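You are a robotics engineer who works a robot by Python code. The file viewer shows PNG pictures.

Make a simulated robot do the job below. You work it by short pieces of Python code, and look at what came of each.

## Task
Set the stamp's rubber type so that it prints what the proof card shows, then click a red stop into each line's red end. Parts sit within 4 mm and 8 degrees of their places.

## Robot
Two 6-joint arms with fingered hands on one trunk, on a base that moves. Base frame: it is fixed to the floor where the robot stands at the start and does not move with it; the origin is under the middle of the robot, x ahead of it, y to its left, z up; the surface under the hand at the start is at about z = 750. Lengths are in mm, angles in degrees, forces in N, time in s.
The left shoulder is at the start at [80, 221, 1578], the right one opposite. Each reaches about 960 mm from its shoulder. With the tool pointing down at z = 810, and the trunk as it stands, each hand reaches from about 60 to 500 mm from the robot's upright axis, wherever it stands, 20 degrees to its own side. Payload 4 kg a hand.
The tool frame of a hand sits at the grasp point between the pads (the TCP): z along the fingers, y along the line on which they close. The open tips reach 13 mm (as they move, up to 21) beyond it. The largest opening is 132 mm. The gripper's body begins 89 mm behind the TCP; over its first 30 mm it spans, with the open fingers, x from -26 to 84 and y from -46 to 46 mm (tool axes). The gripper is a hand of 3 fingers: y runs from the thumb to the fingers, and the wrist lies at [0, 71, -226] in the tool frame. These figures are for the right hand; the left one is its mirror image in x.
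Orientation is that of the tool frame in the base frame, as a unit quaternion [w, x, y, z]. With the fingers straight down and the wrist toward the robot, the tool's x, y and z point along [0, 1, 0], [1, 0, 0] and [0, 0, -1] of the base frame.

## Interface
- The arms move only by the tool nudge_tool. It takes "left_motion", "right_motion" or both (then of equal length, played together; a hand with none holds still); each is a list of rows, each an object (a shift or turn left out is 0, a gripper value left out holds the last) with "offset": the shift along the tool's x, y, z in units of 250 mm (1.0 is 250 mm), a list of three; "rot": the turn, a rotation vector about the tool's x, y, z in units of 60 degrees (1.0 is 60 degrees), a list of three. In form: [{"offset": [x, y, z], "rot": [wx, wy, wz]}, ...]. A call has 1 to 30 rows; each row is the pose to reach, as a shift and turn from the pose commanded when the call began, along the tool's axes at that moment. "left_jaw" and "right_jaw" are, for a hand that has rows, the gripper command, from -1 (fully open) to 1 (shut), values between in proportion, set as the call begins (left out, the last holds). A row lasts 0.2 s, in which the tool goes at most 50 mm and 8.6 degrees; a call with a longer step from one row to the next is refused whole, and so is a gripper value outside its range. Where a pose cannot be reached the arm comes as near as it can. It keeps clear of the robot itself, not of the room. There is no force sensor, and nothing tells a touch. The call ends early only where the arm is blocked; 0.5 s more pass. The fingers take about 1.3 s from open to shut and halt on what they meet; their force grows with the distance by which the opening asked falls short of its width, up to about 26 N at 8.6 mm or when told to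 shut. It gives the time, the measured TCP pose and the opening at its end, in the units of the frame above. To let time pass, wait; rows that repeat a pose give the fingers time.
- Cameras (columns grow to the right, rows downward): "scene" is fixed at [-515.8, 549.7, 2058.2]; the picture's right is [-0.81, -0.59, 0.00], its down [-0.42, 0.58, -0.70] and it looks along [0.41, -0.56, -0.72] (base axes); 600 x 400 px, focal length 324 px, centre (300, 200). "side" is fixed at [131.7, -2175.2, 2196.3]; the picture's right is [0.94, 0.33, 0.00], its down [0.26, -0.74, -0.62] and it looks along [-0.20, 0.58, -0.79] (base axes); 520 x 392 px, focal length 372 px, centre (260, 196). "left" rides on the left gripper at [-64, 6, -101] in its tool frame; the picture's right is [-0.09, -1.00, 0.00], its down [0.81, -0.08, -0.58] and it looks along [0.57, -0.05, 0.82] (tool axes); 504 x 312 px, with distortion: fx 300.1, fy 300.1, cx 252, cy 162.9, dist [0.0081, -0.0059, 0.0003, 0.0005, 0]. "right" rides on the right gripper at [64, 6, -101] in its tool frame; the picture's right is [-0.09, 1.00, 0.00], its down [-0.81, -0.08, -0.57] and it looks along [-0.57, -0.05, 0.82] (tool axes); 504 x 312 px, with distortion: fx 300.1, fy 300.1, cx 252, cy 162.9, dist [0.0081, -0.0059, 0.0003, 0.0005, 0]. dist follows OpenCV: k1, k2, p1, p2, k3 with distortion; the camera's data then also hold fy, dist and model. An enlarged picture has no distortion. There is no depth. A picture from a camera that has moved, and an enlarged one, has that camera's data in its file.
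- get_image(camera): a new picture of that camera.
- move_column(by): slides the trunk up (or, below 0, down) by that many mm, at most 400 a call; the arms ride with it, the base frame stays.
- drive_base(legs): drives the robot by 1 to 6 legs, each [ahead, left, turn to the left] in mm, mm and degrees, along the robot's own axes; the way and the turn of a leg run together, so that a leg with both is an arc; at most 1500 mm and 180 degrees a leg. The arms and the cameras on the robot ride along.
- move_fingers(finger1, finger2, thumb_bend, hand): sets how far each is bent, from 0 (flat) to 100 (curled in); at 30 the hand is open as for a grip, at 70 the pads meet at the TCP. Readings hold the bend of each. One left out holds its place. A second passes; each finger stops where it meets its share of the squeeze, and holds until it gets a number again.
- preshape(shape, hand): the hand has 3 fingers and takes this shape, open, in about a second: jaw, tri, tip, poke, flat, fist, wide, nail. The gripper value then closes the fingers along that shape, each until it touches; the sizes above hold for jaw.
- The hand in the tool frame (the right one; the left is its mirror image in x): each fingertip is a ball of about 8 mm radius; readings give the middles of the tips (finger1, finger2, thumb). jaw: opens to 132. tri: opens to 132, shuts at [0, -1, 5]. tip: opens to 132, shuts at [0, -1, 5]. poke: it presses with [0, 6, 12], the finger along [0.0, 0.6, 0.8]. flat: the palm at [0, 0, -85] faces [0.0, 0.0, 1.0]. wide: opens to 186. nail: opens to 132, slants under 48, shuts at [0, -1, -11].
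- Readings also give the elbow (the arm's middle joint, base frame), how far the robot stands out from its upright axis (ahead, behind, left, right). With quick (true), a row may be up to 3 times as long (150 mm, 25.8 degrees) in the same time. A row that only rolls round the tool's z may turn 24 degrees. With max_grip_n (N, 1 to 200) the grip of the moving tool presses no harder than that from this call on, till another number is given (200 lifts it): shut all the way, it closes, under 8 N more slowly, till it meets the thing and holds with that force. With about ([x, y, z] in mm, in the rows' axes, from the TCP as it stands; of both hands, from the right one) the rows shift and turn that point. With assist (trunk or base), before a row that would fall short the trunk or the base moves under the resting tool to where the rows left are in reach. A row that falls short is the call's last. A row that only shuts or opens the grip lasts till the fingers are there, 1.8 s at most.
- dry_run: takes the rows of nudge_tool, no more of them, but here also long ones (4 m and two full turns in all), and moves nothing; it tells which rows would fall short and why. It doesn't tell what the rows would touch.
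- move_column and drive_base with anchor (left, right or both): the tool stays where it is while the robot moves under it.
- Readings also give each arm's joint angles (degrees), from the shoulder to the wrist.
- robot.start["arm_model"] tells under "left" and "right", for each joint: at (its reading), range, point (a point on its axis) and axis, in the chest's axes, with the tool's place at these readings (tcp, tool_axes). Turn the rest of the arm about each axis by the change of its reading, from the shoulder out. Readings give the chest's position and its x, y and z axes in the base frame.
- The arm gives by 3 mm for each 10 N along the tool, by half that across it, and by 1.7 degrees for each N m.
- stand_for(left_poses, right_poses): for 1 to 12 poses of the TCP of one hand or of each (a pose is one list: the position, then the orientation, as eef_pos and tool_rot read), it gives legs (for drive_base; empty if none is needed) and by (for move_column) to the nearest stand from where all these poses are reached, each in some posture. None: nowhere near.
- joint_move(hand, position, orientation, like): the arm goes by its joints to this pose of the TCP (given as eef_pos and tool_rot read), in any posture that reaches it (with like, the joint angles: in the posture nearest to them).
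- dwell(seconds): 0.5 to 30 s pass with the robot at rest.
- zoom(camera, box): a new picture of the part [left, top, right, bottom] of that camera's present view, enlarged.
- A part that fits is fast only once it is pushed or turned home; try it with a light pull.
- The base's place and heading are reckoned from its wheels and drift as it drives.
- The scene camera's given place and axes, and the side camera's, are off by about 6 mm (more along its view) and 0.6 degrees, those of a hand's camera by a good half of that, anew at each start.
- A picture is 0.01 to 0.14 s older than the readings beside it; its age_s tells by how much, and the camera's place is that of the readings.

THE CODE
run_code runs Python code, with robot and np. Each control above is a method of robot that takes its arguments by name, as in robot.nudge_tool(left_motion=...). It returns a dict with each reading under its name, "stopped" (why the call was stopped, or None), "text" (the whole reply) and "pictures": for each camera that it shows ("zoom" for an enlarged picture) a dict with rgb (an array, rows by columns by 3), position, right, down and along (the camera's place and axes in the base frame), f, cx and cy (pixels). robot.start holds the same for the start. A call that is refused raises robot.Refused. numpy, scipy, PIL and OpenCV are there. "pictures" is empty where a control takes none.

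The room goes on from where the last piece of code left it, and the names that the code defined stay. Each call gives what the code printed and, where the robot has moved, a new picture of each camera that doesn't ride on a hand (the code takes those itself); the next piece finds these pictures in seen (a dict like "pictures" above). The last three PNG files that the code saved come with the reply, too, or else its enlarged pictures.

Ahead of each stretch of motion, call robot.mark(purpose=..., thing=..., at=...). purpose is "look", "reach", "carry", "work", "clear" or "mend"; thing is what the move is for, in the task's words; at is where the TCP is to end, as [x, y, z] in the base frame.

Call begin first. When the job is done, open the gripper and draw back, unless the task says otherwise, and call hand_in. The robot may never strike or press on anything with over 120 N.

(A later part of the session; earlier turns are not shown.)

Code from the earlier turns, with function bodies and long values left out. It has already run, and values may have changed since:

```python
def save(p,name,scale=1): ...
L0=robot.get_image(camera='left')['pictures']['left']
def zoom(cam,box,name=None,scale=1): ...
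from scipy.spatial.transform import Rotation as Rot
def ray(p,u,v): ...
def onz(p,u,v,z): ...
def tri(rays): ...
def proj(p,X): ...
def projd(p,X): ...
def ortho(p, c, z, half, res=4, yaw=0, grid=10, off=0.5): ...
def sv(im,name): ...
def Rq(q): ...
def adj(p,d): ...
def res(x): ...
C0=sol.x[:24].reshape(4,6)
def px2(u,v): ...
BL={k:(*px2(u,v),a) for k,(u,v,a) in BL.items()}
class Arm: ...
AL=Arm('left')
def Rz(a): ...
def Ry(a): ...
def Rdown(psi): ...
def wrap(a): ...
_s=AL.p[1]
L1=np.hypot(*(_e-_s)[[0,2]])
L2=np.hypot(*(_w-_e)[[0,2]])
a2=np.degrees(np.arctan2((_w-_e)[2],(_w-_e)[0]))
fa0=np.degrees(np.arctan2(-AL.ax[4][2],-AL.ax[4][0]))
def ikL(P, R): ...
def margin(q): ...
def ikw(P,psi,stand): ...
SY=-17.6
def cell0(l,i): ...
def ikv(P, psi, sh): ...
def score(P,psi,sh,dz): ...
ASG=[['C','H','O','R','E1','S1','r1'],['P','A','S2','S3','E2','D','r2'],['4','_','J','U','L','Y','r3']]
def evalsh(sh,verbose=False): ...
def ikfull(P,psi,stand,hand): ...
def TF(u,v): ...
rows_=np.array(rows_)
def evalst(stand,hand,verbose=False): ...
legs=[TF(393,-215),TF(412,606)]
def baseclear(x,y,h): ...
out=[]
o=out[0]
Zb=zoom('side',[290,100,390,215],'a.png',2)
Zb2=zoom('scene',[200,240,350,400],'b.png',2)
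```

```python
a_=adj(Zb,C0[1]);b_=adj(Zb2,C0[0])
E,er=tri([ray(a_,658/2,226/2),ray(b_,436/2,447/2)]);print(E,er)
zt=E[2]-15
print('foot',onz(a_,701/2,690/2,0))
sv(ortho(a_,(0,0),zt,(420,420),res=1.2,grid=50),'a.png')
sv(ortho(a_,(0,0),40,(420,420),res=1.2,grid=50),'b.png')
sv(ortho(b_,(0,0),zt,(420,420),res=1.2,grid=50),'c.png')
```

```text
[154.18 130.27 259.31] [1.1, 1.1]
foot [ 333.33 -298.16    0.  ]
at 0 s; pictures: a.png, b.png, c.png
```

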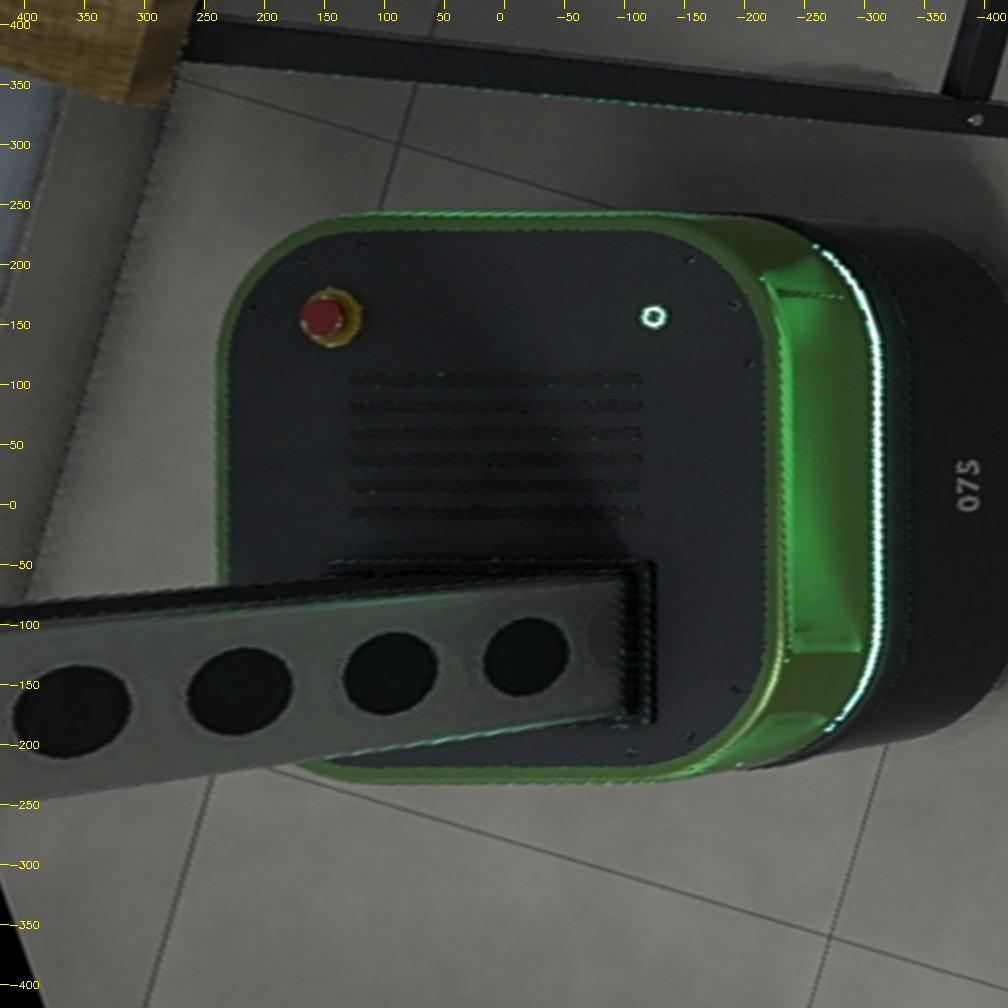

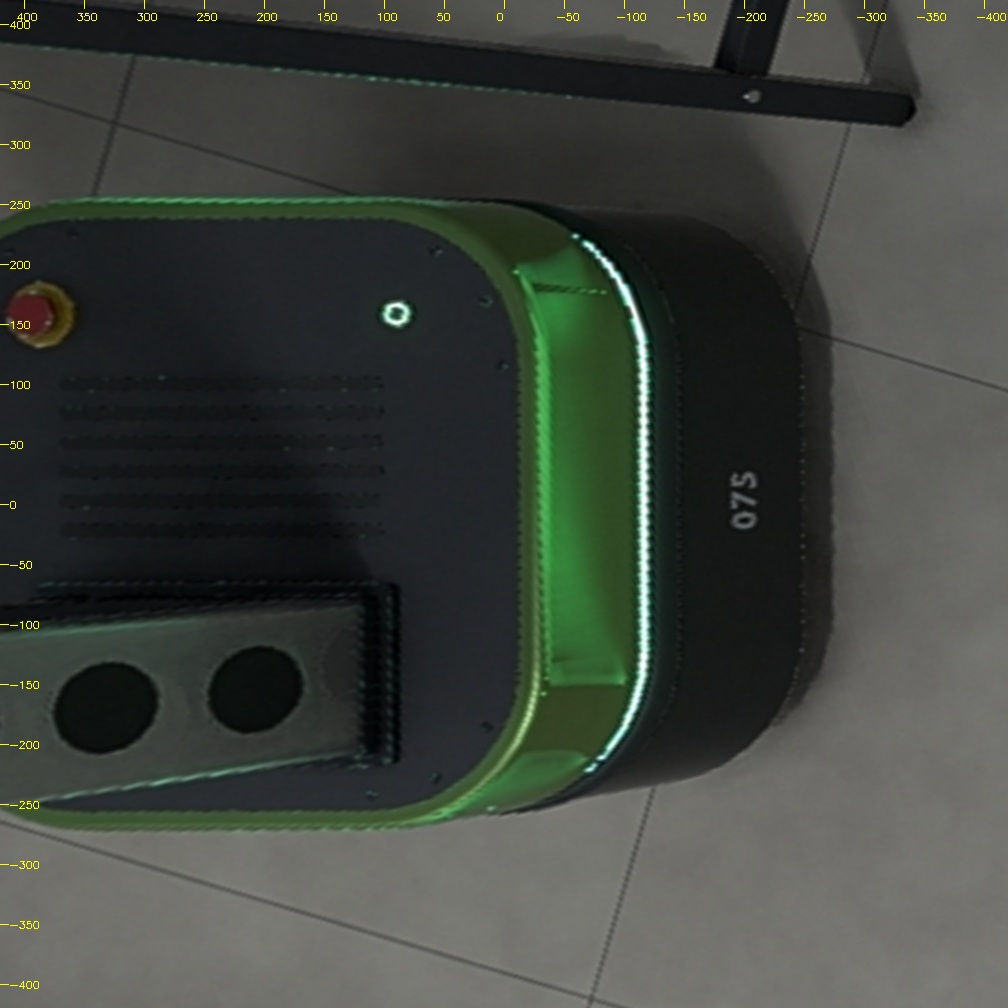

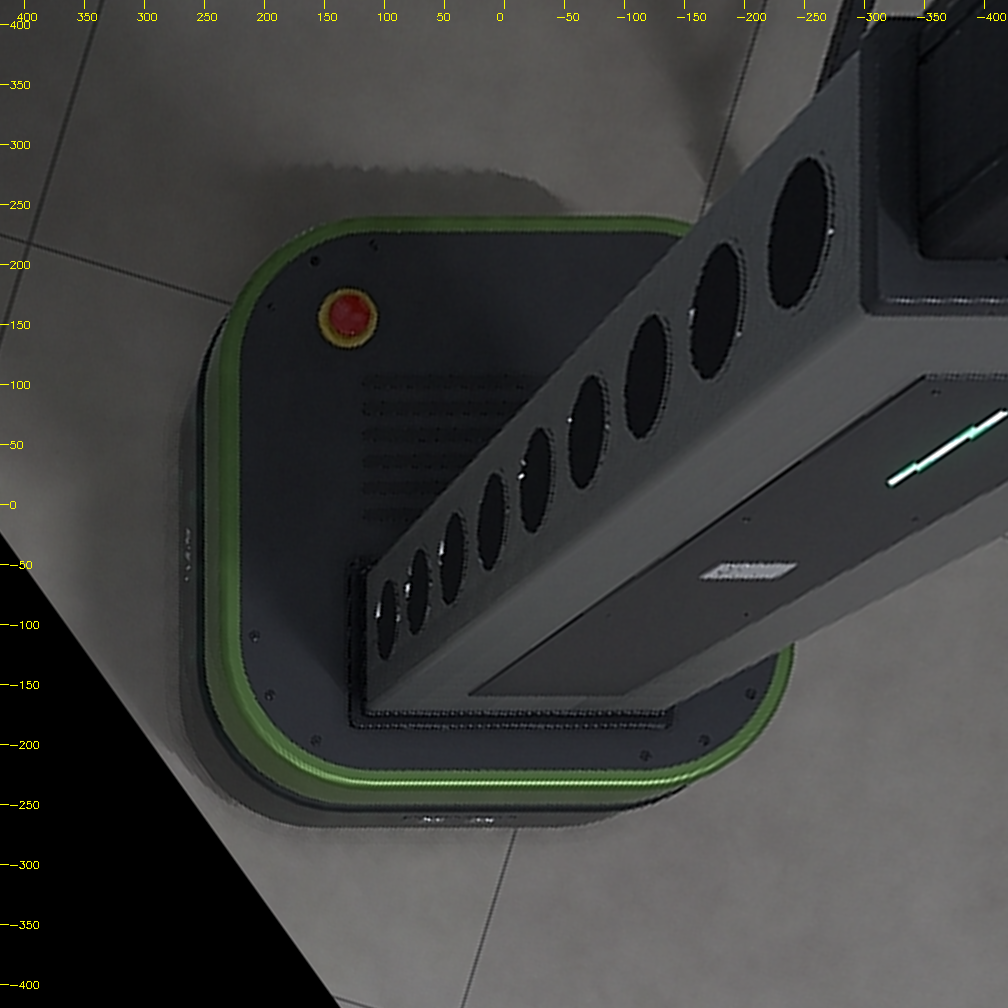

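```python
import time;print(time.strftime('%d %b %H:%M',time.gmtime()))
ZS0=[zoom('left',b) for b in ([110,30,290,140],[105,110,285,222])]
g=robot.get_image(camera='left');print(g['left_eef_pos'],g['left_tool_rot'],g['pictures']['left']['position'])
robot.mark(purpose='reach',thing='letter C in the tray',at=[723,-315,963])
r=robot.drive_base(legs=[[156,40,-47]])
print(r['text'])
```

```text
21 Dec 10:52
Traceback (most recent call last):
  File "code14", line 4, in <module>
    g=robot.get_image(camera='left');print(g['left_eef_pos'],g['left_tool_rot'],g['pictures']['left']['position'])
                                           ~^^^^^^^^^^^^^^^^
KeyError: 'left_eef_pos'
at 0 s; pictures: 016_zoom.png, 017_zoom.png
```

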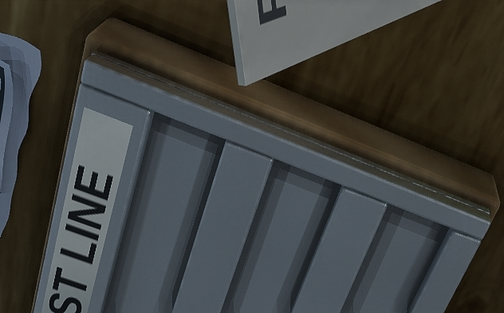

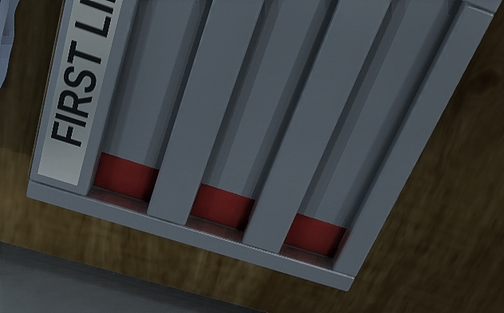

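```python
print(g.keys(),g['text'])
robot.mark(purpose='reach',thing='letter C in the tray',at=[723,-315,963])
r=robot.drive_base(legs=[[156,40,-47]])
print(r['text'])
```

```text
dict_keys(['stopped', 'text', 'taken', 'pictures']) taken
clock: 3.1
left_eef_pos: [713.2, -337.1, 963.1]
left_tool_rot: [-0.002, 0.937, 0.349, 0.0]
left_grip_width: 131.9
left_shape: jaw
left_bend: [30.0, 30.0, 30.0]
left_fingertips: [[-11.8, 73.9, 5.1], [12.4, 73.0, 5.3], [-0.9, -75.5, 3.8]]
left_joint angles: [0.0, 39.2, 0.0, 36.8, 0.0, -115.9, 0.0]
left_elbow: [546.5, -143.0, 1310.9]
right_eef_pos: [277.0, -695.2, 964.6]
right_tool_rot: [-0.002, 0.937, 0.349, 0.001]
right_grip_width: 131.6
right_shape: jaw
right_bend: [30.0, 30.0, 30.0]
right_fingertips: [[12.4, 73.6, 5.0], [-12.5, 74.0, 4.7], [0.2, -75.2, 3.7]]
right_joint angles: [12.0, 38.5, 0.0, 38.3, -8.5, -115.9, -13.0]
right_elbow: [166.7, -462.2, 1312.4]
trunk travel left (down, up): [-830.0, 10.0]
robot x, y, heading: [149.8, -24.0, -49.1]
stands out: [728.0, 290.0, 292.0, 391.0]
chest position: [155.4, -30.9, 1577.9]
chest axes: [[0.6549, -0.7557, -0.0041], [0.7557, 0.6549, 0.0006], [0.0023, -0.0035, 1.0]]
at 3 s; pictures: scene, side
```

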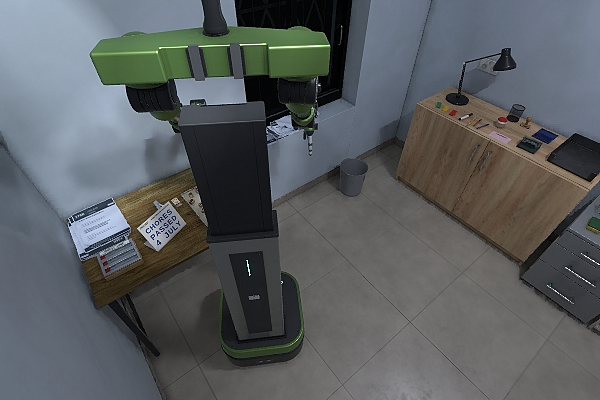

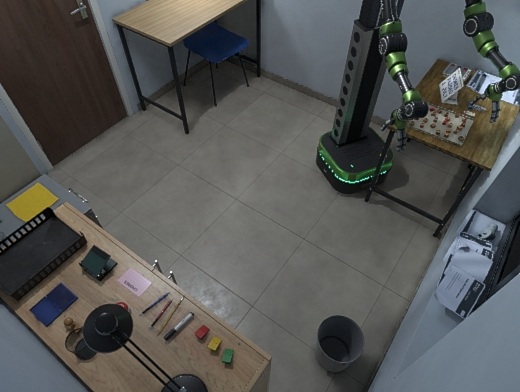

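```python
LAST=r
def standof(z): 
    h=-49.1;o=Rz(h)@[9.7,-3.2,0];return (155.4-o[0],-30.9-o[1],h,z)
for z in (1470,1480,1490,1500,1510):
    W,rt=evalst(standof(z),'left');print(z,W.round(),rt)
evalst(standof(1495),'left',True)
V0=robot.get_image(camera='left')['pictures']['left'];save(V0,'a.png',2)
def camoff(p,r):
    R=Rq(r['left_tool_rot']);return R.T@(p['position']-r['left_eef_pos']),R.T@p['right'],R.T@p['down'],R.T@p['along']
np.set_printoptions(precision=4)
print(camoff(V0,r));print(camoff(L0,robot.start))
np.set_printoptions(precision=2)
```

```text
1470 [13.  8. 10.  3.  8.  5.  6.  1.  5.  4.  5.  2.  1.  9.  3.  4.  3.  7.  8.  6. 11.] 61.53283378187022
1480 [13.  5. 10.  5.  8.  7.  6.  2.  5.  5.  6.  2.  1. 11.  5.  6.  3.  8.  9.  6. 12.] 68.8893573128671
1490 [13.  7. 10.  7.  8.  7.  6.  4.  5.  5.  8.  2.  1. 13.  6.  7.  3. 10. 11.  6. 12.] 69.25046283055497
1500 [13.  4.  6.  8.  8.  6.  6.  5.  5.  7.  9.  2.  1. 14.  7.  9.  3. 11. 12.  7. 12.] 61.28523397483465
1510 [13.  1.  8. 10.  8. 11.  6.  7.  5.  8. 11.  2.  1. 13.  9. 10.  3. 13. 14.  7. 12.] 61.32665359638002
C [ 13.  73. 162. 112. 117.]  all: [ 3. 13.]
H [   4. -146.  -18.  -88.  -47.]  all: [1. 1. 4. 5.]
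O [   6. -140.  -18.  -67.  -49.]  all: [ 6. 10.  6. 10.]
R [   7.  160.  -18. -122.  -50.]  all: [ 7. -0.]
E1 [  8.  98. 162. 117. 112.]  all: [3. 8.]
S1 [  7.  -2. 162.  48. 111.]  all: [ 7.  7. 11.  7.]
r1 [  6.  77. 162. 116. 110.]  all: [10.  6.  3.  3.]
P [  4.  84. -18. 129. -49.]  all: [ 4. -2.]
A [  5.  87. 162. 155. 109.]  all: [-6.  5.]
S2 [   6. -100.  -18.  -52.  -53.]  all: [7. 4. 6. 4.]
S3 [   8. -172.  -18.  -90.  -55.]  all: [8. 3. 8. 3.]
E2 [  2.  65. 162. 139. 106.]  all: [-4.  2.]
D [  1. 130. 162. 167. 105.]  all: [-9.  1.]
r2 [  13. -162.  -18.  -95.  -59.]  all: [ 7.  0. 13.  0.]
4 [  7.  42. -18.  72. -54.]  all: [ 7. -2.]
_ [   8. -180.  -18. -118.  -56.]  all: [ 6. -3.  8. -3.]
J [   3.  145.  -18. -170.  -58.]  all: [ 3. -8.]
U [  10.  174.  -18. -143.  -59.]  all: [10. -4.]
L [  12.  178.  -18. -111.  -61.]  all: [12. -4.]
Y [  6. 125. -18. 165. -62.]  all: [ 6. -5.]
r3 [  12. -177.  -18.  -86.  -63.]  all: [12. -5. 12. -5.]
(array([ -64.5586,    6.8589, -101.3167]), array([-0.0939, -0.9956,  0.0002]), array([ 0.8142, -0.0768, -0.5754]), array([ 0.5728, -0.0538,  0.8178]))
(array([ -66.2439,    6.2561, -101.7154]), array([-0.0926, -0.9957, -0.0003]), array([ 0.8138, -0.0755, -0.5762]), array([ 0.5738, -0.0535,  0.8173]))
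at 3 s; pictures: a.png
```

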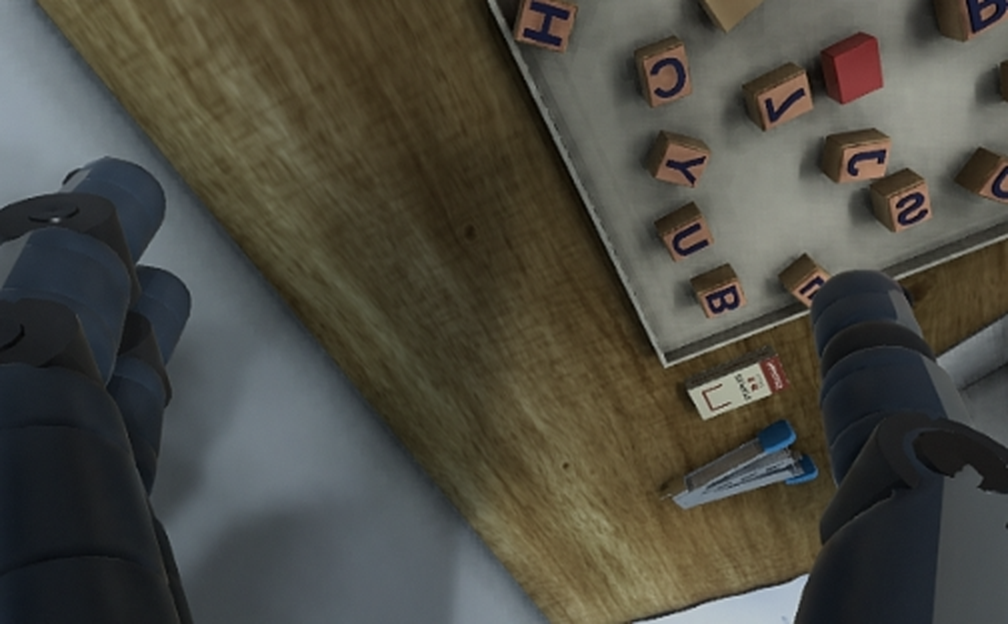

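```python
VIEWS=[]
def tiles(boxes): return [zoom('left',b) for b in boxes]
V0z=tiles([[250,0,420,105],[330,40,504,170]])
VIEWS.append(dict(r=r,full=V0,z=V0z))
robot.mark(purpose='reach',thing='letter C in the tray',at=[713,-337,883])
r=robot.move_column(by=-80);print(r['left_eef_pos'],r['left_tool_rot'],r['chest position'],r['stopped'])
r=robot.preshape(shape='tip',hand='left');print(r['text'])
LAST=r
V1=robot.get_image(camera='left')['pictures']['left'];save(V1,'a.png',2)
print(camoff(V1,r))
```

```text
[713.2, -336.8, 884.2] [-0.001, 0.937, 0.349, -0.001] [155.0, -31.3, 1497.3] None
clock: 5.5
left_eef_pos: [712.9, -336.4, 883.8]
left_tool_rot: [-0.001, 0.937, 0.349, -0.001]
left_grip_width: 131.9
left_shape: tip
left_bend: [30.0, 30.0, 30.0]
left_fingertips: [[-11.8, 73.9, 5.1], [12.4, 73.0, 5.3], [-0.9, -75.5, 3.8]]
left_joint angles: [0.0, 39.1, 0.0, 37.0, 0.0, -116.1, 0.0]
left_elbow: [545.4, -143.9, 1230.5]
right_eef_pos: [277.2, -695.4, 884.0]
right_tool_rot: [-0.001, 0.937, 0.349, 0.0]
right_grip_width: 131.6
right_shape: jaw
right_bend: [30.0, 30.0, 30.0]
right_fingertips: [[12.4, 73.6, 5.0], [-12.5, 74.0, 4.7], [0.2, -75.2, 3.7]]
right_joint angles: [12.0, 38.5, 0.0, 38.4, -8.5, -115.9, -13.1]
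right_elbow: [164.6, -463.1, 1226.2]
trunk travel left (down, up): [-750.0, 90.0]
robot x, y, heading: [149.8, -24.0, -49.1]
stands out: [728.0, 290.0, 292.0, 390.0]
chest position: [154.8, -30.9, 1497.4]
chest axes: [[0.655, -0.7557, -0.0035], [0.7557, 0.655, 0.0003], [0.002, -0.0029, 1.0]]
(array([ -64.72,    6.4 , -100.94]), array([-0.09, -1.  , -0.  ]), array([ 0.81, -0.08, -0.58]), array([ 0.57, -0.05,  0.82]))
at 6 s; pictures: scene, side, a.png
```

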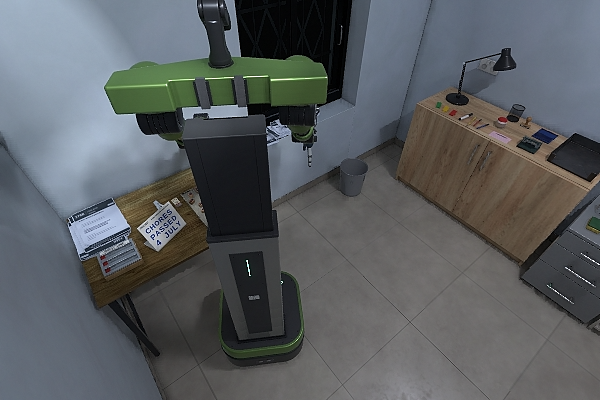

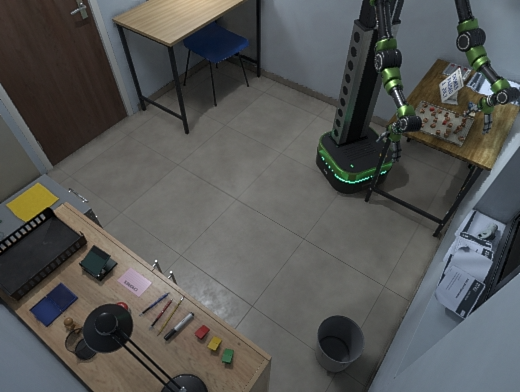

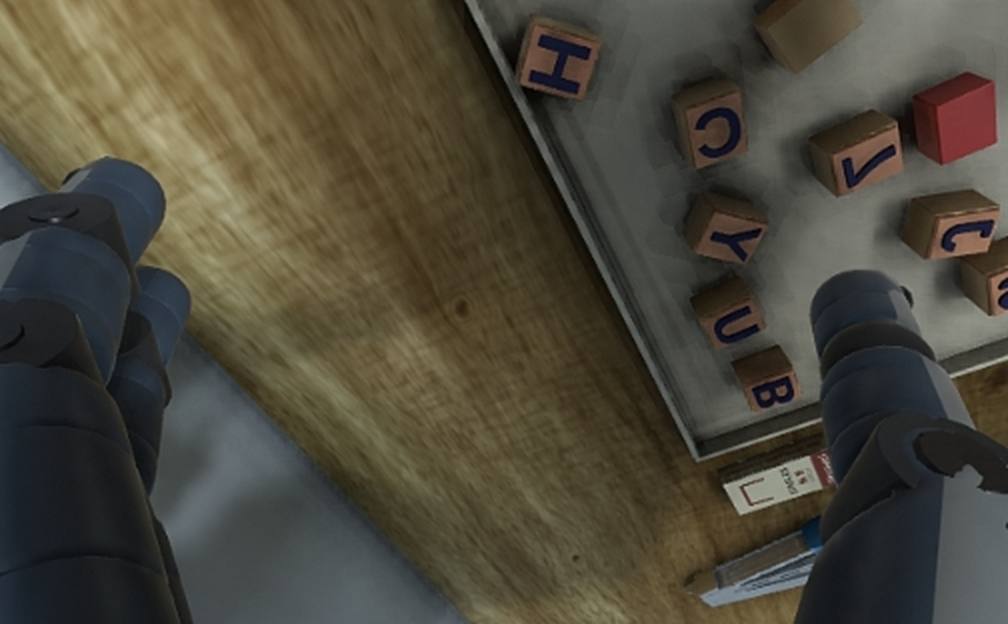

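```python
V1z=tiles([[245,0,385,87],[370,0,504,100],[330,90,470,240]])
VIEWS.append(dict(r=r,full=V1,z=V1z))
save(V1z[0],'a.png',2);save(V1z[1],'b.png',2)
zz=zoom('left',[240,0,324,52],'c.png',2);V1z.append(zz)
print({k:v for k,v in zz.items() if k!='rgb'})
```

```text
{'position': array([ 668.4, -383.7,  984.8]), 'right': array([-0.72,  0.69,  0.  ]), 'down': array([0.57, 0.59, 0.58]), 'along': array([ 0.4 ,  0.42, -0.82]), 'f': 1801.8, 'cx': 72.2, 'cy': 977.0, 'age_s': 0.038}
at 6 s; pictures: a.png, b.png, c.png
```

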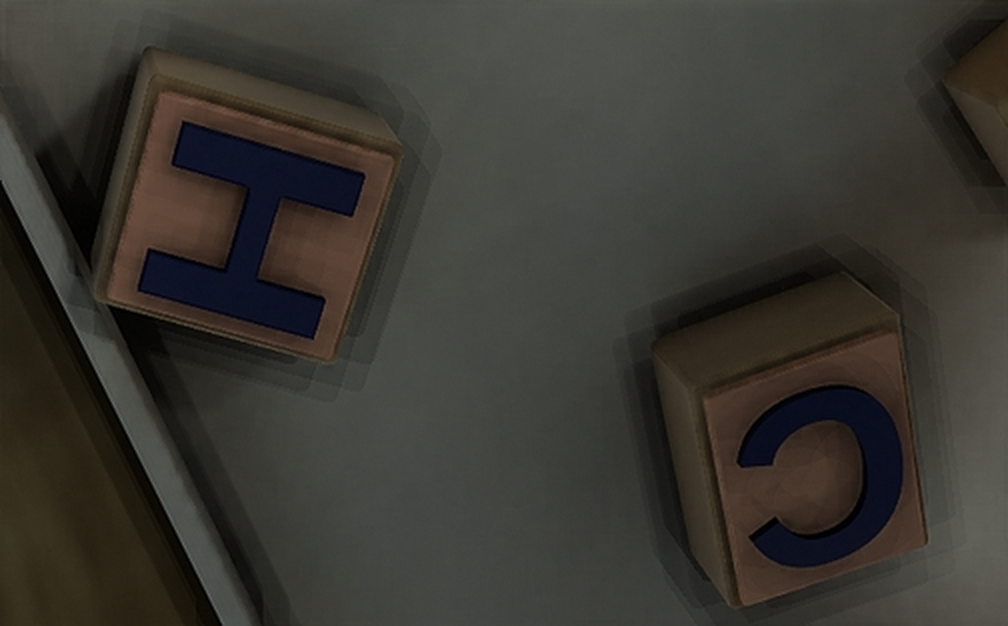

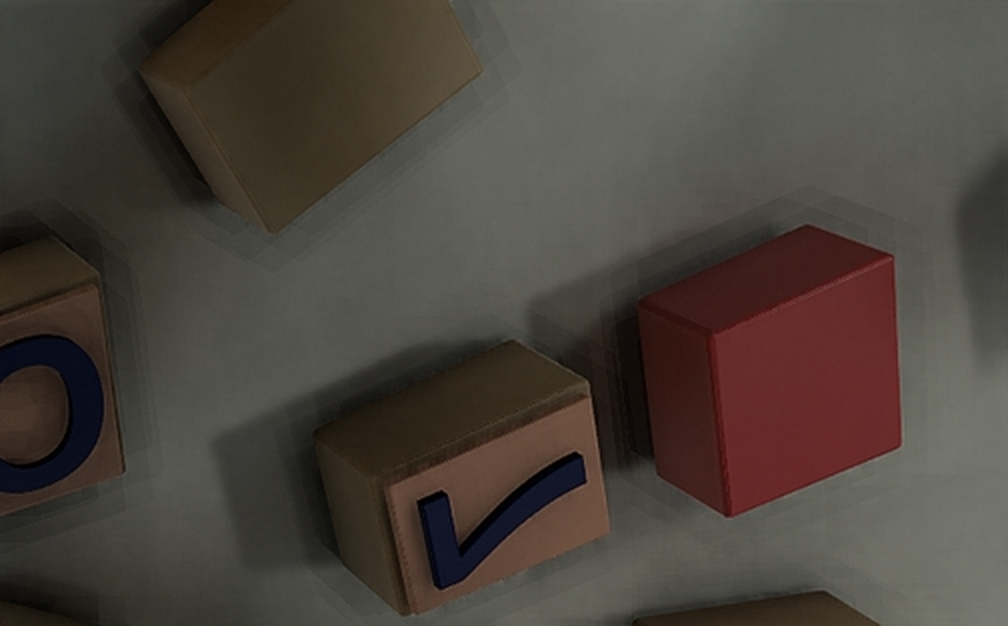

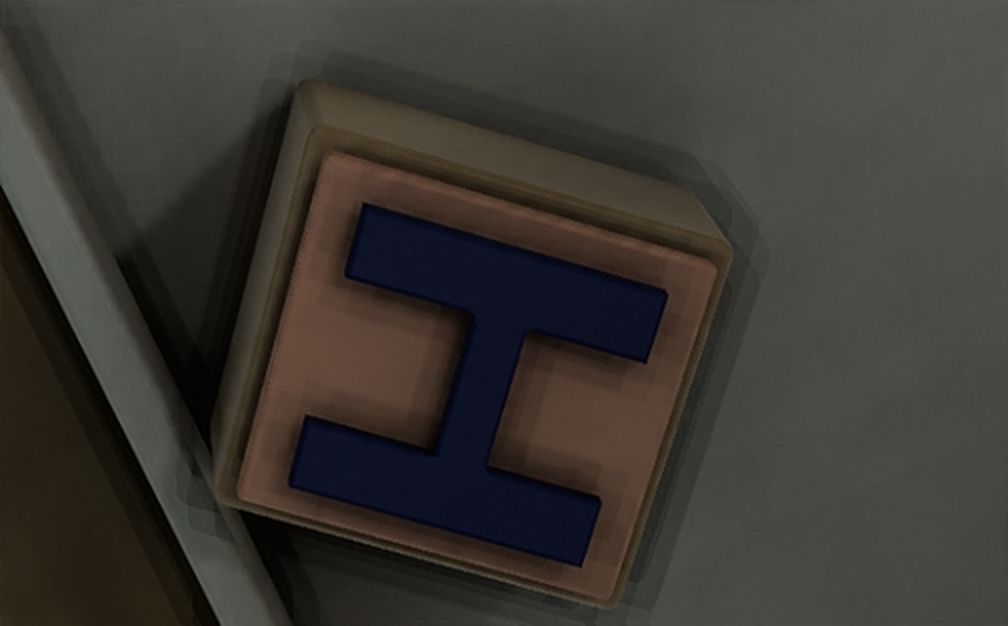

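```python
from scipy.interpolate import PchipInterpolator
def mkR(psi,tx=0,ty=0): return Rdown(psi)@Rot.from_rotvec(np.radians([tx,ty,0])).as_matrix()
CMD=np.array([713.1,-336.6,883.9,-49.1,0,0])   # x,y,z,psi,tilt x,tilt y (commanded)
CH=dict(p=np.array([155.0,-31.0,1497.4]),h=-49.1)
def qof(w):
    Rb=Rz(CH['h']);s_=ikL(Rb.T@(np.array(w[:3])-CH['p']),Rb.T@mkR(*w[3:6]));return s_[0] if s_ else None
def pad6(w): w=np.array(w,float);return np.r_[w,np.zeros(6-len(w))]
def plan(wps,vmax=42,wmax=7.8,start=None,ease=True,vend=None,n=None):
    W=np.array([CMD if start is None else pad6(start)]+[pad6(w) for w in wps])
    d=np.maximum(np.linalg.norm(np.diff(W[:,:3],axis=0),axis=1)/vmax,np.linalg.norm(np.diff(W[:,3:],axis=0),axis=1)/wmax)+1e-6
    t=np.r_[0,np.cumsum(d)]
    f=PchipInterpolator(t,W,axis=0) if len(W)>2 else (lambda s_:W[0]+np.outer(s_/t[-1],W[1]-W[0]))
    D=f(np.linspace(0,t[-1],600))
    c=np.r_[0,np.cumsum(np.maximum(np.linalg.norm(np.diff(D[:,:3],axis=0),axis=1)/vmax,np.linalg.norm(np.diff(D[:,3:],axis=0),axis=1)/wmax)+1e-9)]
    Ltot=c[-1]
    for N in range(n or 1,200):
        k=np.arange(N);v=np.minimum(1,np.minimum((k+1)/2.2,(N-k)/3.2)) if ease else np.ones(N)
        if v.sum()>=Ltot: break
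    s_=np.cumsum(v)/v.sum()*Ltot
    return np.array([[np.interp(x,c,D[:,j]) for j in range(6)] for x in s_])
def rows_of(path,start=None):
    s_=CMD if start is None else start;R0=mkR(*s_[3:6]);rows=[]
    for w in path:
        rows.append({'offset':[float(x) for x in R0.T@(w[:3]-s_[:3])/250],'rot':[float(x) for x in np.degrees(Rot.from_matrix(R0.T@mkR(*w[3:6])).as_rotvec())/60]})
    return rows
def chk(path):
    qs=[qof(w) for w in path]
    if any(q is None for q in qs): return 'out of reach at %s'%[i for i,q in enumerate(qs) if q is None]
    qs=np.array(qs);m=np.minimum(qs-AL.rng[:,0],AL.rng[:,1]-qs)
    return 'n=%d margins q1 %.0f q4 %.0f q5 %.0f q6 %.0f q7 %.0f  maxstep %.0f'%(len(path),*m.min(0)[[0,3,4,5,6]],np.abs(np.diff(qs,axis=0)).max() if len(qs)>1 else 0)
def meas(r):
    R=Rq(r['left_tool_rot']);psi=np.degrees(np.arctan2(R[1,1],R[0,1]));psi=CMD[3]+wrap(psi-CMD[3])
    return np.r_[r['left_eef_pos'],psi,np.degrees(Rot.from_matrix(Rdown(psi).T@R).as_rotvec())[:2]]
LOG=[]
def run(path,w=None,**kw):
    global CMD,LAST
    path=np.atleast_2d(path)
    if w is not None: kw['left_jaw']=float(np.clip(1-w/66.,-1,1))
    for i in range(0,len(path),30):
        seg=path[i:i+30]
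        r=robot.nudge_tool(left_motion=rows_of(seg),**kw);CMD=seg[-1].copy();LAST=r
        m=meas(r);LOG.append((CMD.copy(),m,r))
        print('t=%.1f'%r['clock'],'cmd',CMD,'err',m-CMD,'w',r['left_grip_width'],'chest z',r['chest position'][2],r['stopped'] or '')
        if r['stopped']: print(r['text']);raise RuntimeError('stopped')
    return r
def dry(path): 
    d=robot.dry_run(left_motion=rows_of(path[:30]));print(d['text'])
p_=plan([[700,-300,884,73]]);print(chk(p_));dry(p_)
```

```text
n=18 margins q1 97 q4 32 q5 124 q6 -0 q7 63  maxstep 7
every row is in reach
left fingertips at the last pose, as now bent (base frame): [[732.0, -231.0, 880.0], [709.0, -224.0, 880.0], [677.0, -370.0, 881.0]]
at 6 s; pictures: scene, side
```

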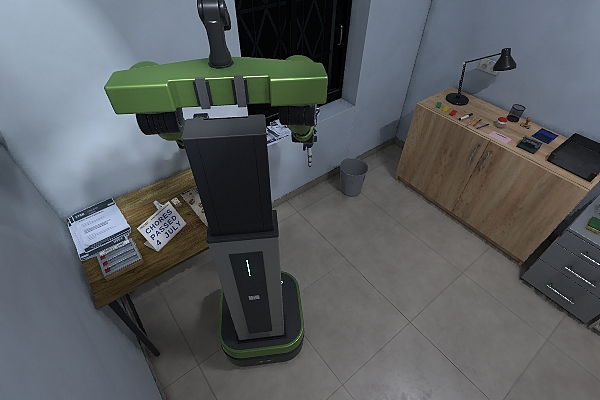

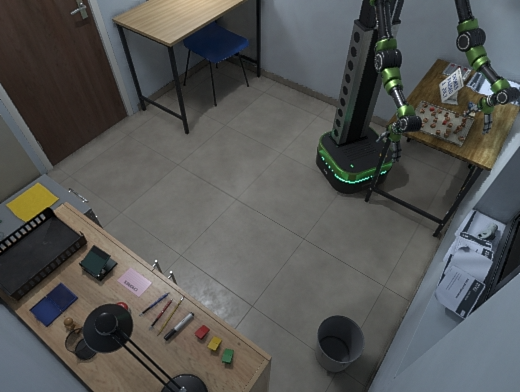

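```python
robot.mark(purpose='reach',thing='letter C in the tray',at=[667,-269,775])
p_=plan([[675,-278,875,73]]);print(chk(p_))
r=run(p_)
V2=robot.get_image(camera='left')['pictures']['left'];save(V2,'a.png',2)
print(camoff(V2,r),r['left_joint angles'],qof(CMD))
V2z=tiles([[90,0,300,130],[240,0,450,130],[90,100,300,230],[240,100,450,230]])
VIEWS.append(dict(r=r,full=V2,z=V2z))
```

```text
n=18 margins q1 97 q4 33 q5 124 q6 -1 q7 63  maxstep 7
t=6.6 cmd [ 675. -278.  875.   73.    0.    0.] err [  36.4   -56.2     6.3  -115.46    0.37    0.29] w 131.9 chest z 1497.4 
(array([ -64.06,    6.1 , -101.27]), array([-0.09, -1.  , -0.  ]), array([ 0.82, -0.08, -0.57]), array([ 0.57, -0.05,  0.82])) [0.9, 38.8, 0.0, 37.1, 4.1, -115.8, 6.2] [  9.55   5.99   0.    85.41  37.55 -77.   108.66]
at 7 s; pictures: scene, side, a.png
```

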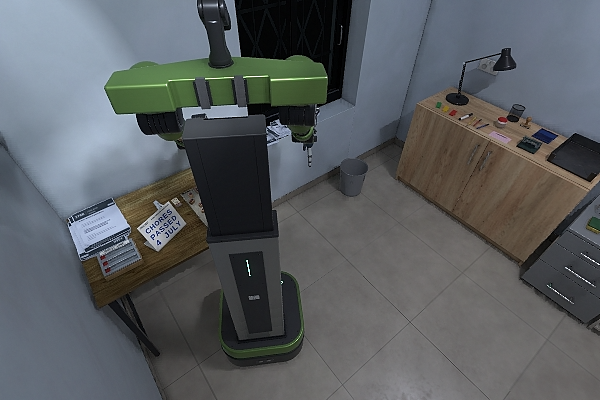

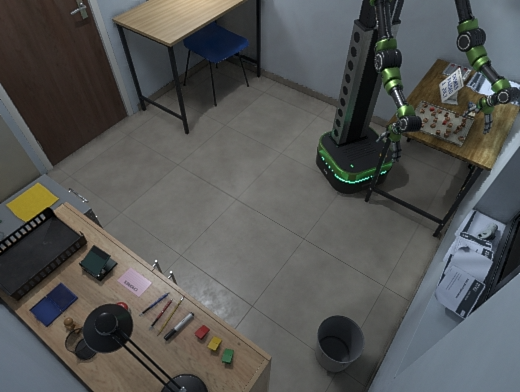

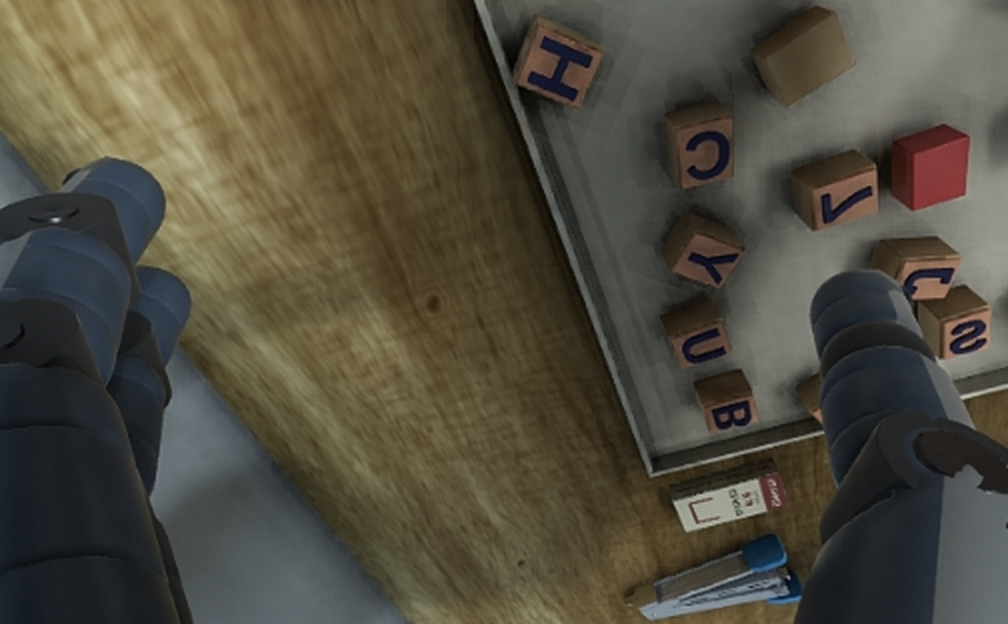

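```python
print(r['text'])
```

```text
clock: 6.6
left_eef_pos: [711.4, -334.2, 881.3]
left_tool_rot: [-0.004, 0.915, 0.403, 0.001]
left_grip_width: 131.9
left_shape: tip
left_bend: [30.0, 30.0, 30.0]
left_fingertips: [[-11.8, 73.9, 5.1], [12.4, 73.0, 5.3], [-0.9, -75.5, 3.8]]
left_joint angles: [0.9, 38.8, 0.0, 37.1, 4.1, -115.8, 6.2]
left_elbow: [547.0, -136.8, 1230.4]
left hand out of reach, approached as far as the arm can: row 2 (row 2: joint 5 at its end (1 is at the shoulder); short by 4.0 mm and 3.0 degrees)
right_eef_pos: [277.5, -694.0, 884.1]
right_tool_rot: [-0.001, 0.937, 0.349, 0.001]
right_grip_width: 131.6
right_shape: jaw
right_bend: [30.0, 30.0, 30.0]
right_fingertips: [[12.4, 73.6, 5.0], [-12.5, 74.0, 4.7], [0.2, -75.2, 3.7]]
right_joint angles: [12.0, 38.5, 0.0, 38.3, -8.5, -115.9, -13.1]
right_elbow: [164.6, -463.1, 1226.2]
left joints allow a turn about the tool's z of: [180.0, -160.0]
trunk travel left (down, up): [-750.0, 90.0]
robot x, y, heading: [149.8, -24.0, -49.1]
stands out: [727.0, 290.0, 293.0, 390.0]
chest position: [154.8, -31.1, 1497.4]
chest axes: [[0.6549, -0.7557, -0.0036], [0.7557, 0.6549, 0.0004], [0.002, -0.003, 1.0]]
at 7 s; pictures: none, as the robot has not moved
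```

```python
for off in ([0,0,0],[0.4,0,0],[0,0.4,0],[0,0,0.4],[4,0,0]):
    d=robot.dry_run(left_motion=[{'offset':off,'rot':[0,0,0]}]);print(d['text'][:600]);print(d.keys())
R=Rq(r['left_tool_rot']);print(np.array(r['left_fingertips'])@R.T+r['left_eef_pos'])
print(p_[:3]);w=p_[1];print(np.array(r['left_fingertips'])@mkR(*w[3:]).T+w[:3])
```

```text
every row is in reach
left fingertips at the last pose, as now bent (base frame): [[757.0, -391.0, 878.0], [773.0, -373.0, 878.0], [655.0, -282.0, 879.0]]
dict_keys(['stopped', 'text', 'every row is in reach', 'left fingertips at the last pose, as now bent (base frame)', 'pictures'])
left hand would fall short: row 1 (row 1: joint 5 at its end (1 is at the shoulder); short by 70.0 mm and 0.0 degrees; no clear posture reaches the last pose from here; it does with the base 318.0 mm ahead and -318.0 to the left; it does with the tool turned by [1.0, -15.0, 0.0] degrees about the base axes; with assist the robot looks for a place from which the rows are in reach)
left fingertips at the last pose, as now bent (base frame): [[825.0, -317.0, 878.0], [841.0, -299.0, 878.0], [722.0, -208.0, 879.0]]
dict_keys(['stopped', 'text', 'left hand would fall short', 'left fingertips at the last pose, as now bent (base frame)', 'pictures'])
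left hand would fall short: row 1 (row 1: the arm is stretched; short by 82.0 mm and 0.0 degrees; no clear posture reaches the last pose from here; it does with the base 424.0 mm ahead and 424.0 to the left; with assist the robot looks for a place from which the rows are in reach)
left fingertips at the last pose, as now bent (base frame): [[831.0, -458.0, 877.0], [847.0, -441.0, 877.0], [729.0, -349.0, 879.0]]
dict_keys(['stopped', 'text', 'left hand would fall short', 'left fingertips at the last pose, as now bent (base frame)', 'pictures'])
left hand would fall short: row 1 (row 1: the arm is stretched; short by 71.0 mm and 0.0 degrees; the last pose is in reach with the trunk moved by -100.0 mm; with assist the robot looks for a place from which the rows are in reach)
left fingertips at the last pose, as now bent (base frame): [[757.0, -391.0, 778.0], [773.0, -373.0, 778.0], [655.0, -282.0, 779.0]]
dict_keys(['stopped', 'text', 'left hand would fall short', 'left fingertips at the last pose, as now bent (base frame)', 'pictures'])
left hand would fall short: row 1 (row 1: joint 5 at its end (1 is at the shoulder); short by 970.0 mm and 0.0 degrees; no clear posture reaches the last pose from here; it does with the base 424.0 mm ahead and 424.0 to the left and the trunk moved by -150.0; with assist the robot looks for a place from which the rows are in reach)
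left fingertips at the last pose, as now bent (base frame): [[1430.0, 349.0, 878.0], [1446.0, 367.0, 878.0], [1328.0, 458.0, 880.0]]
dict_keys(['stopped', 'text', 'left hand would fall short', 'left fingertips at the last pose, as now bent (base frame)', 'pictures'])
[[ 757.95 -392.75  875.66]
 [ 773.62 -374.29  875.59]
 [ 655.09 -283.87  877.99]]
[[ 712.03 -334.96  883.65  -45.68    0.      0.  ]
 [ 709.9  -331.68  883.15  -38.85    0.      0.  ]
 [ 707.55 -328.07  882.6   -31.33    0.      0.  ]]
[[ 760.05 -387.22  878.05]
 [ 774.53 -367.81  877.85]
 [ 650.53 -285.02  879.35]]
at 7 s; pictures: scene, side
```

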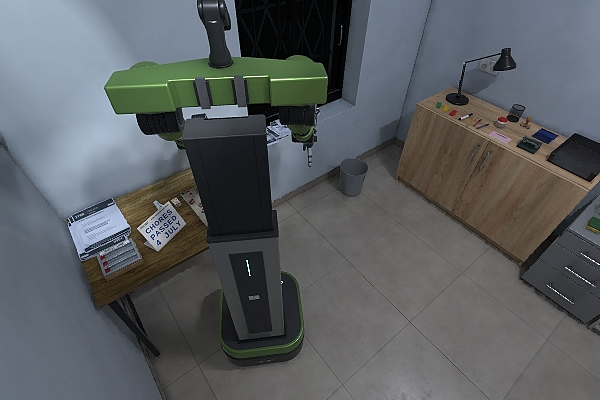

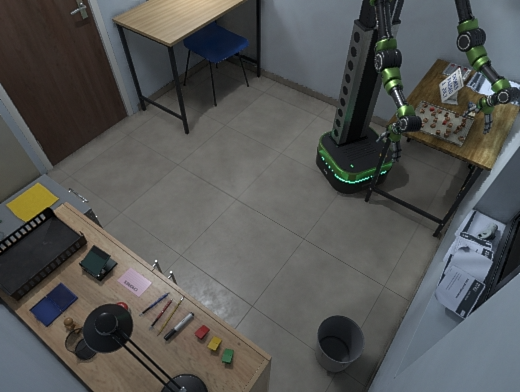

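```python
KEY='left fingertips at the last pose, as now bent (base frame)'
def getcmd():
    global CMD
    tips=np.array(LAST['left_fingertips']);A=[];B_=[]
    for off in ([3.1,0,.013],[-3.03,0.011,0],[0.007,3.05,0],[0,-3.08,0.009],[0.005,0,-3.02]):
        d=robot.dry_run(left_motion=[{'offset':off,'rot':[0,0,0]}]);A+=list(tips+np.array(off)*250);B_+=list(d[KEY])
    A=np.array(A);B_=np.array(B_);Rm=Rot.align_vectors(B_-B_.mean(0),A-A.mean(0))[0].as_matrix();P=B_.mean(0)-Rm@A.mean(0)
    psi=np.degrees(np.arctan2(Rm[1,1],Rm[0,1]));psi=CMD[3]+wrap(psi-CMD[3])
    new=np.r_[P,psi,np.degrees(Rot.from_matrix(Rdown(psi).T@Rm).as_rotvec())[:2]]
    print('cmd',new,'was',CMD);CMD=new
def run(path,w=None,force=False,**kw):
    global CMD,LAST
    path=np.atleast_2d(path)
    if w is not None: kw['left_jaw']=float(np.clip(1-w/66.,-1,1))
    for i in range(0,len(path),30):
        seg=path[i:i+30]
        if not force:
            d=robot.dry_run(left_motion=rows_of(seg))
            if 'every row is in reach' not in d['text']: print(d['text']);raise RuntimeError('dry run short')
        r=robot.nudge_tool(left_motion=rows_of(seg),**kw);CMD=seg[-1].copy();LAST=r
        m=meas(r);LOG.append((CMD.copy(),m,r))
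        print('t=%.1f'%r['clock'],'cmd',CMD,'err',m-CMD,'w',r['left_grip_width'],'chest z',r['chest position'][2],r['stopped'] or '')
        if r['stopped'] or 'out of reach' in r['text']: print(r['text']);raise RuntimeError('stopped')
    return r
CMD=np.array([711,-333,883,-42,0,0.]);getcmd()
VIEWS[-1]['cmd']=CMD.copy()
p_=plan([[712,-330,868,-22],[678,-280,858,73]]);print(chk(p_),[round(qof(w)[5],1) for w in p_])
robot.mark(purpose='reach',thing='letter C in the tray',at=[667,-269,775])
r=run(p_)
V3=robot.get_image(camera='left')['pictures']['left'];save(V3,'a.png',2)
print(camoff(V3,r),r['left_joint angles'],qof(CMD))
V3z=tiles([[90,0,300,130],[240,0,450,130],[90,100,300,230],[240,100,450,230]])
VIEWS.append(dict(r=r,full=V3,z=V3z,cmd=CMD.copy()))
```

```text
cmd [ 711.14 -332.82  883.05  -42.25    0.21    0.04] was [ 711. -333.  883.  -42.    0.    0.]
n=17 margins q1 97 q4 31 q5 124 q6 1 q7 65  maxstep 7 [np.float64(-114.1), np.float64(-112.1), np.float64(-110.4), np.float64(-109.5), np.float64(-108.4), np.float64(-107.0), np.float64(-105.2), np.float64(-103.0), np.float64(-100.4), np.float64(-97.4), np.float64(-94.1), np.float64(-90.5), np.float64(-86.6), np.float64(-82.6), np.float64(-78.6), np.float64(-76.0), np.float64(-74.6)]
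t=11.0 cmd [ 678. -280.  858.   73.    0.    0.] err [-1.3   0.5  -1.   -0.02 -0.1   0.13] w 131.9 chest z 1498.0 
(array([ -64.86,    4.83, -101.34]), array([-0.09, -1.  , -0.  ]), array([ 0.81, -0.08, -0.58]), array([ 0.57, -0.05,  0.82])) [9.6, 6.6, 0.0, 82.2, 38.0, -74.8, 106.8] [  9.6    6.86   0.    81.48  38.03 -74.62 106.69]
at 11 s; pictures: scene, side, a.png
```

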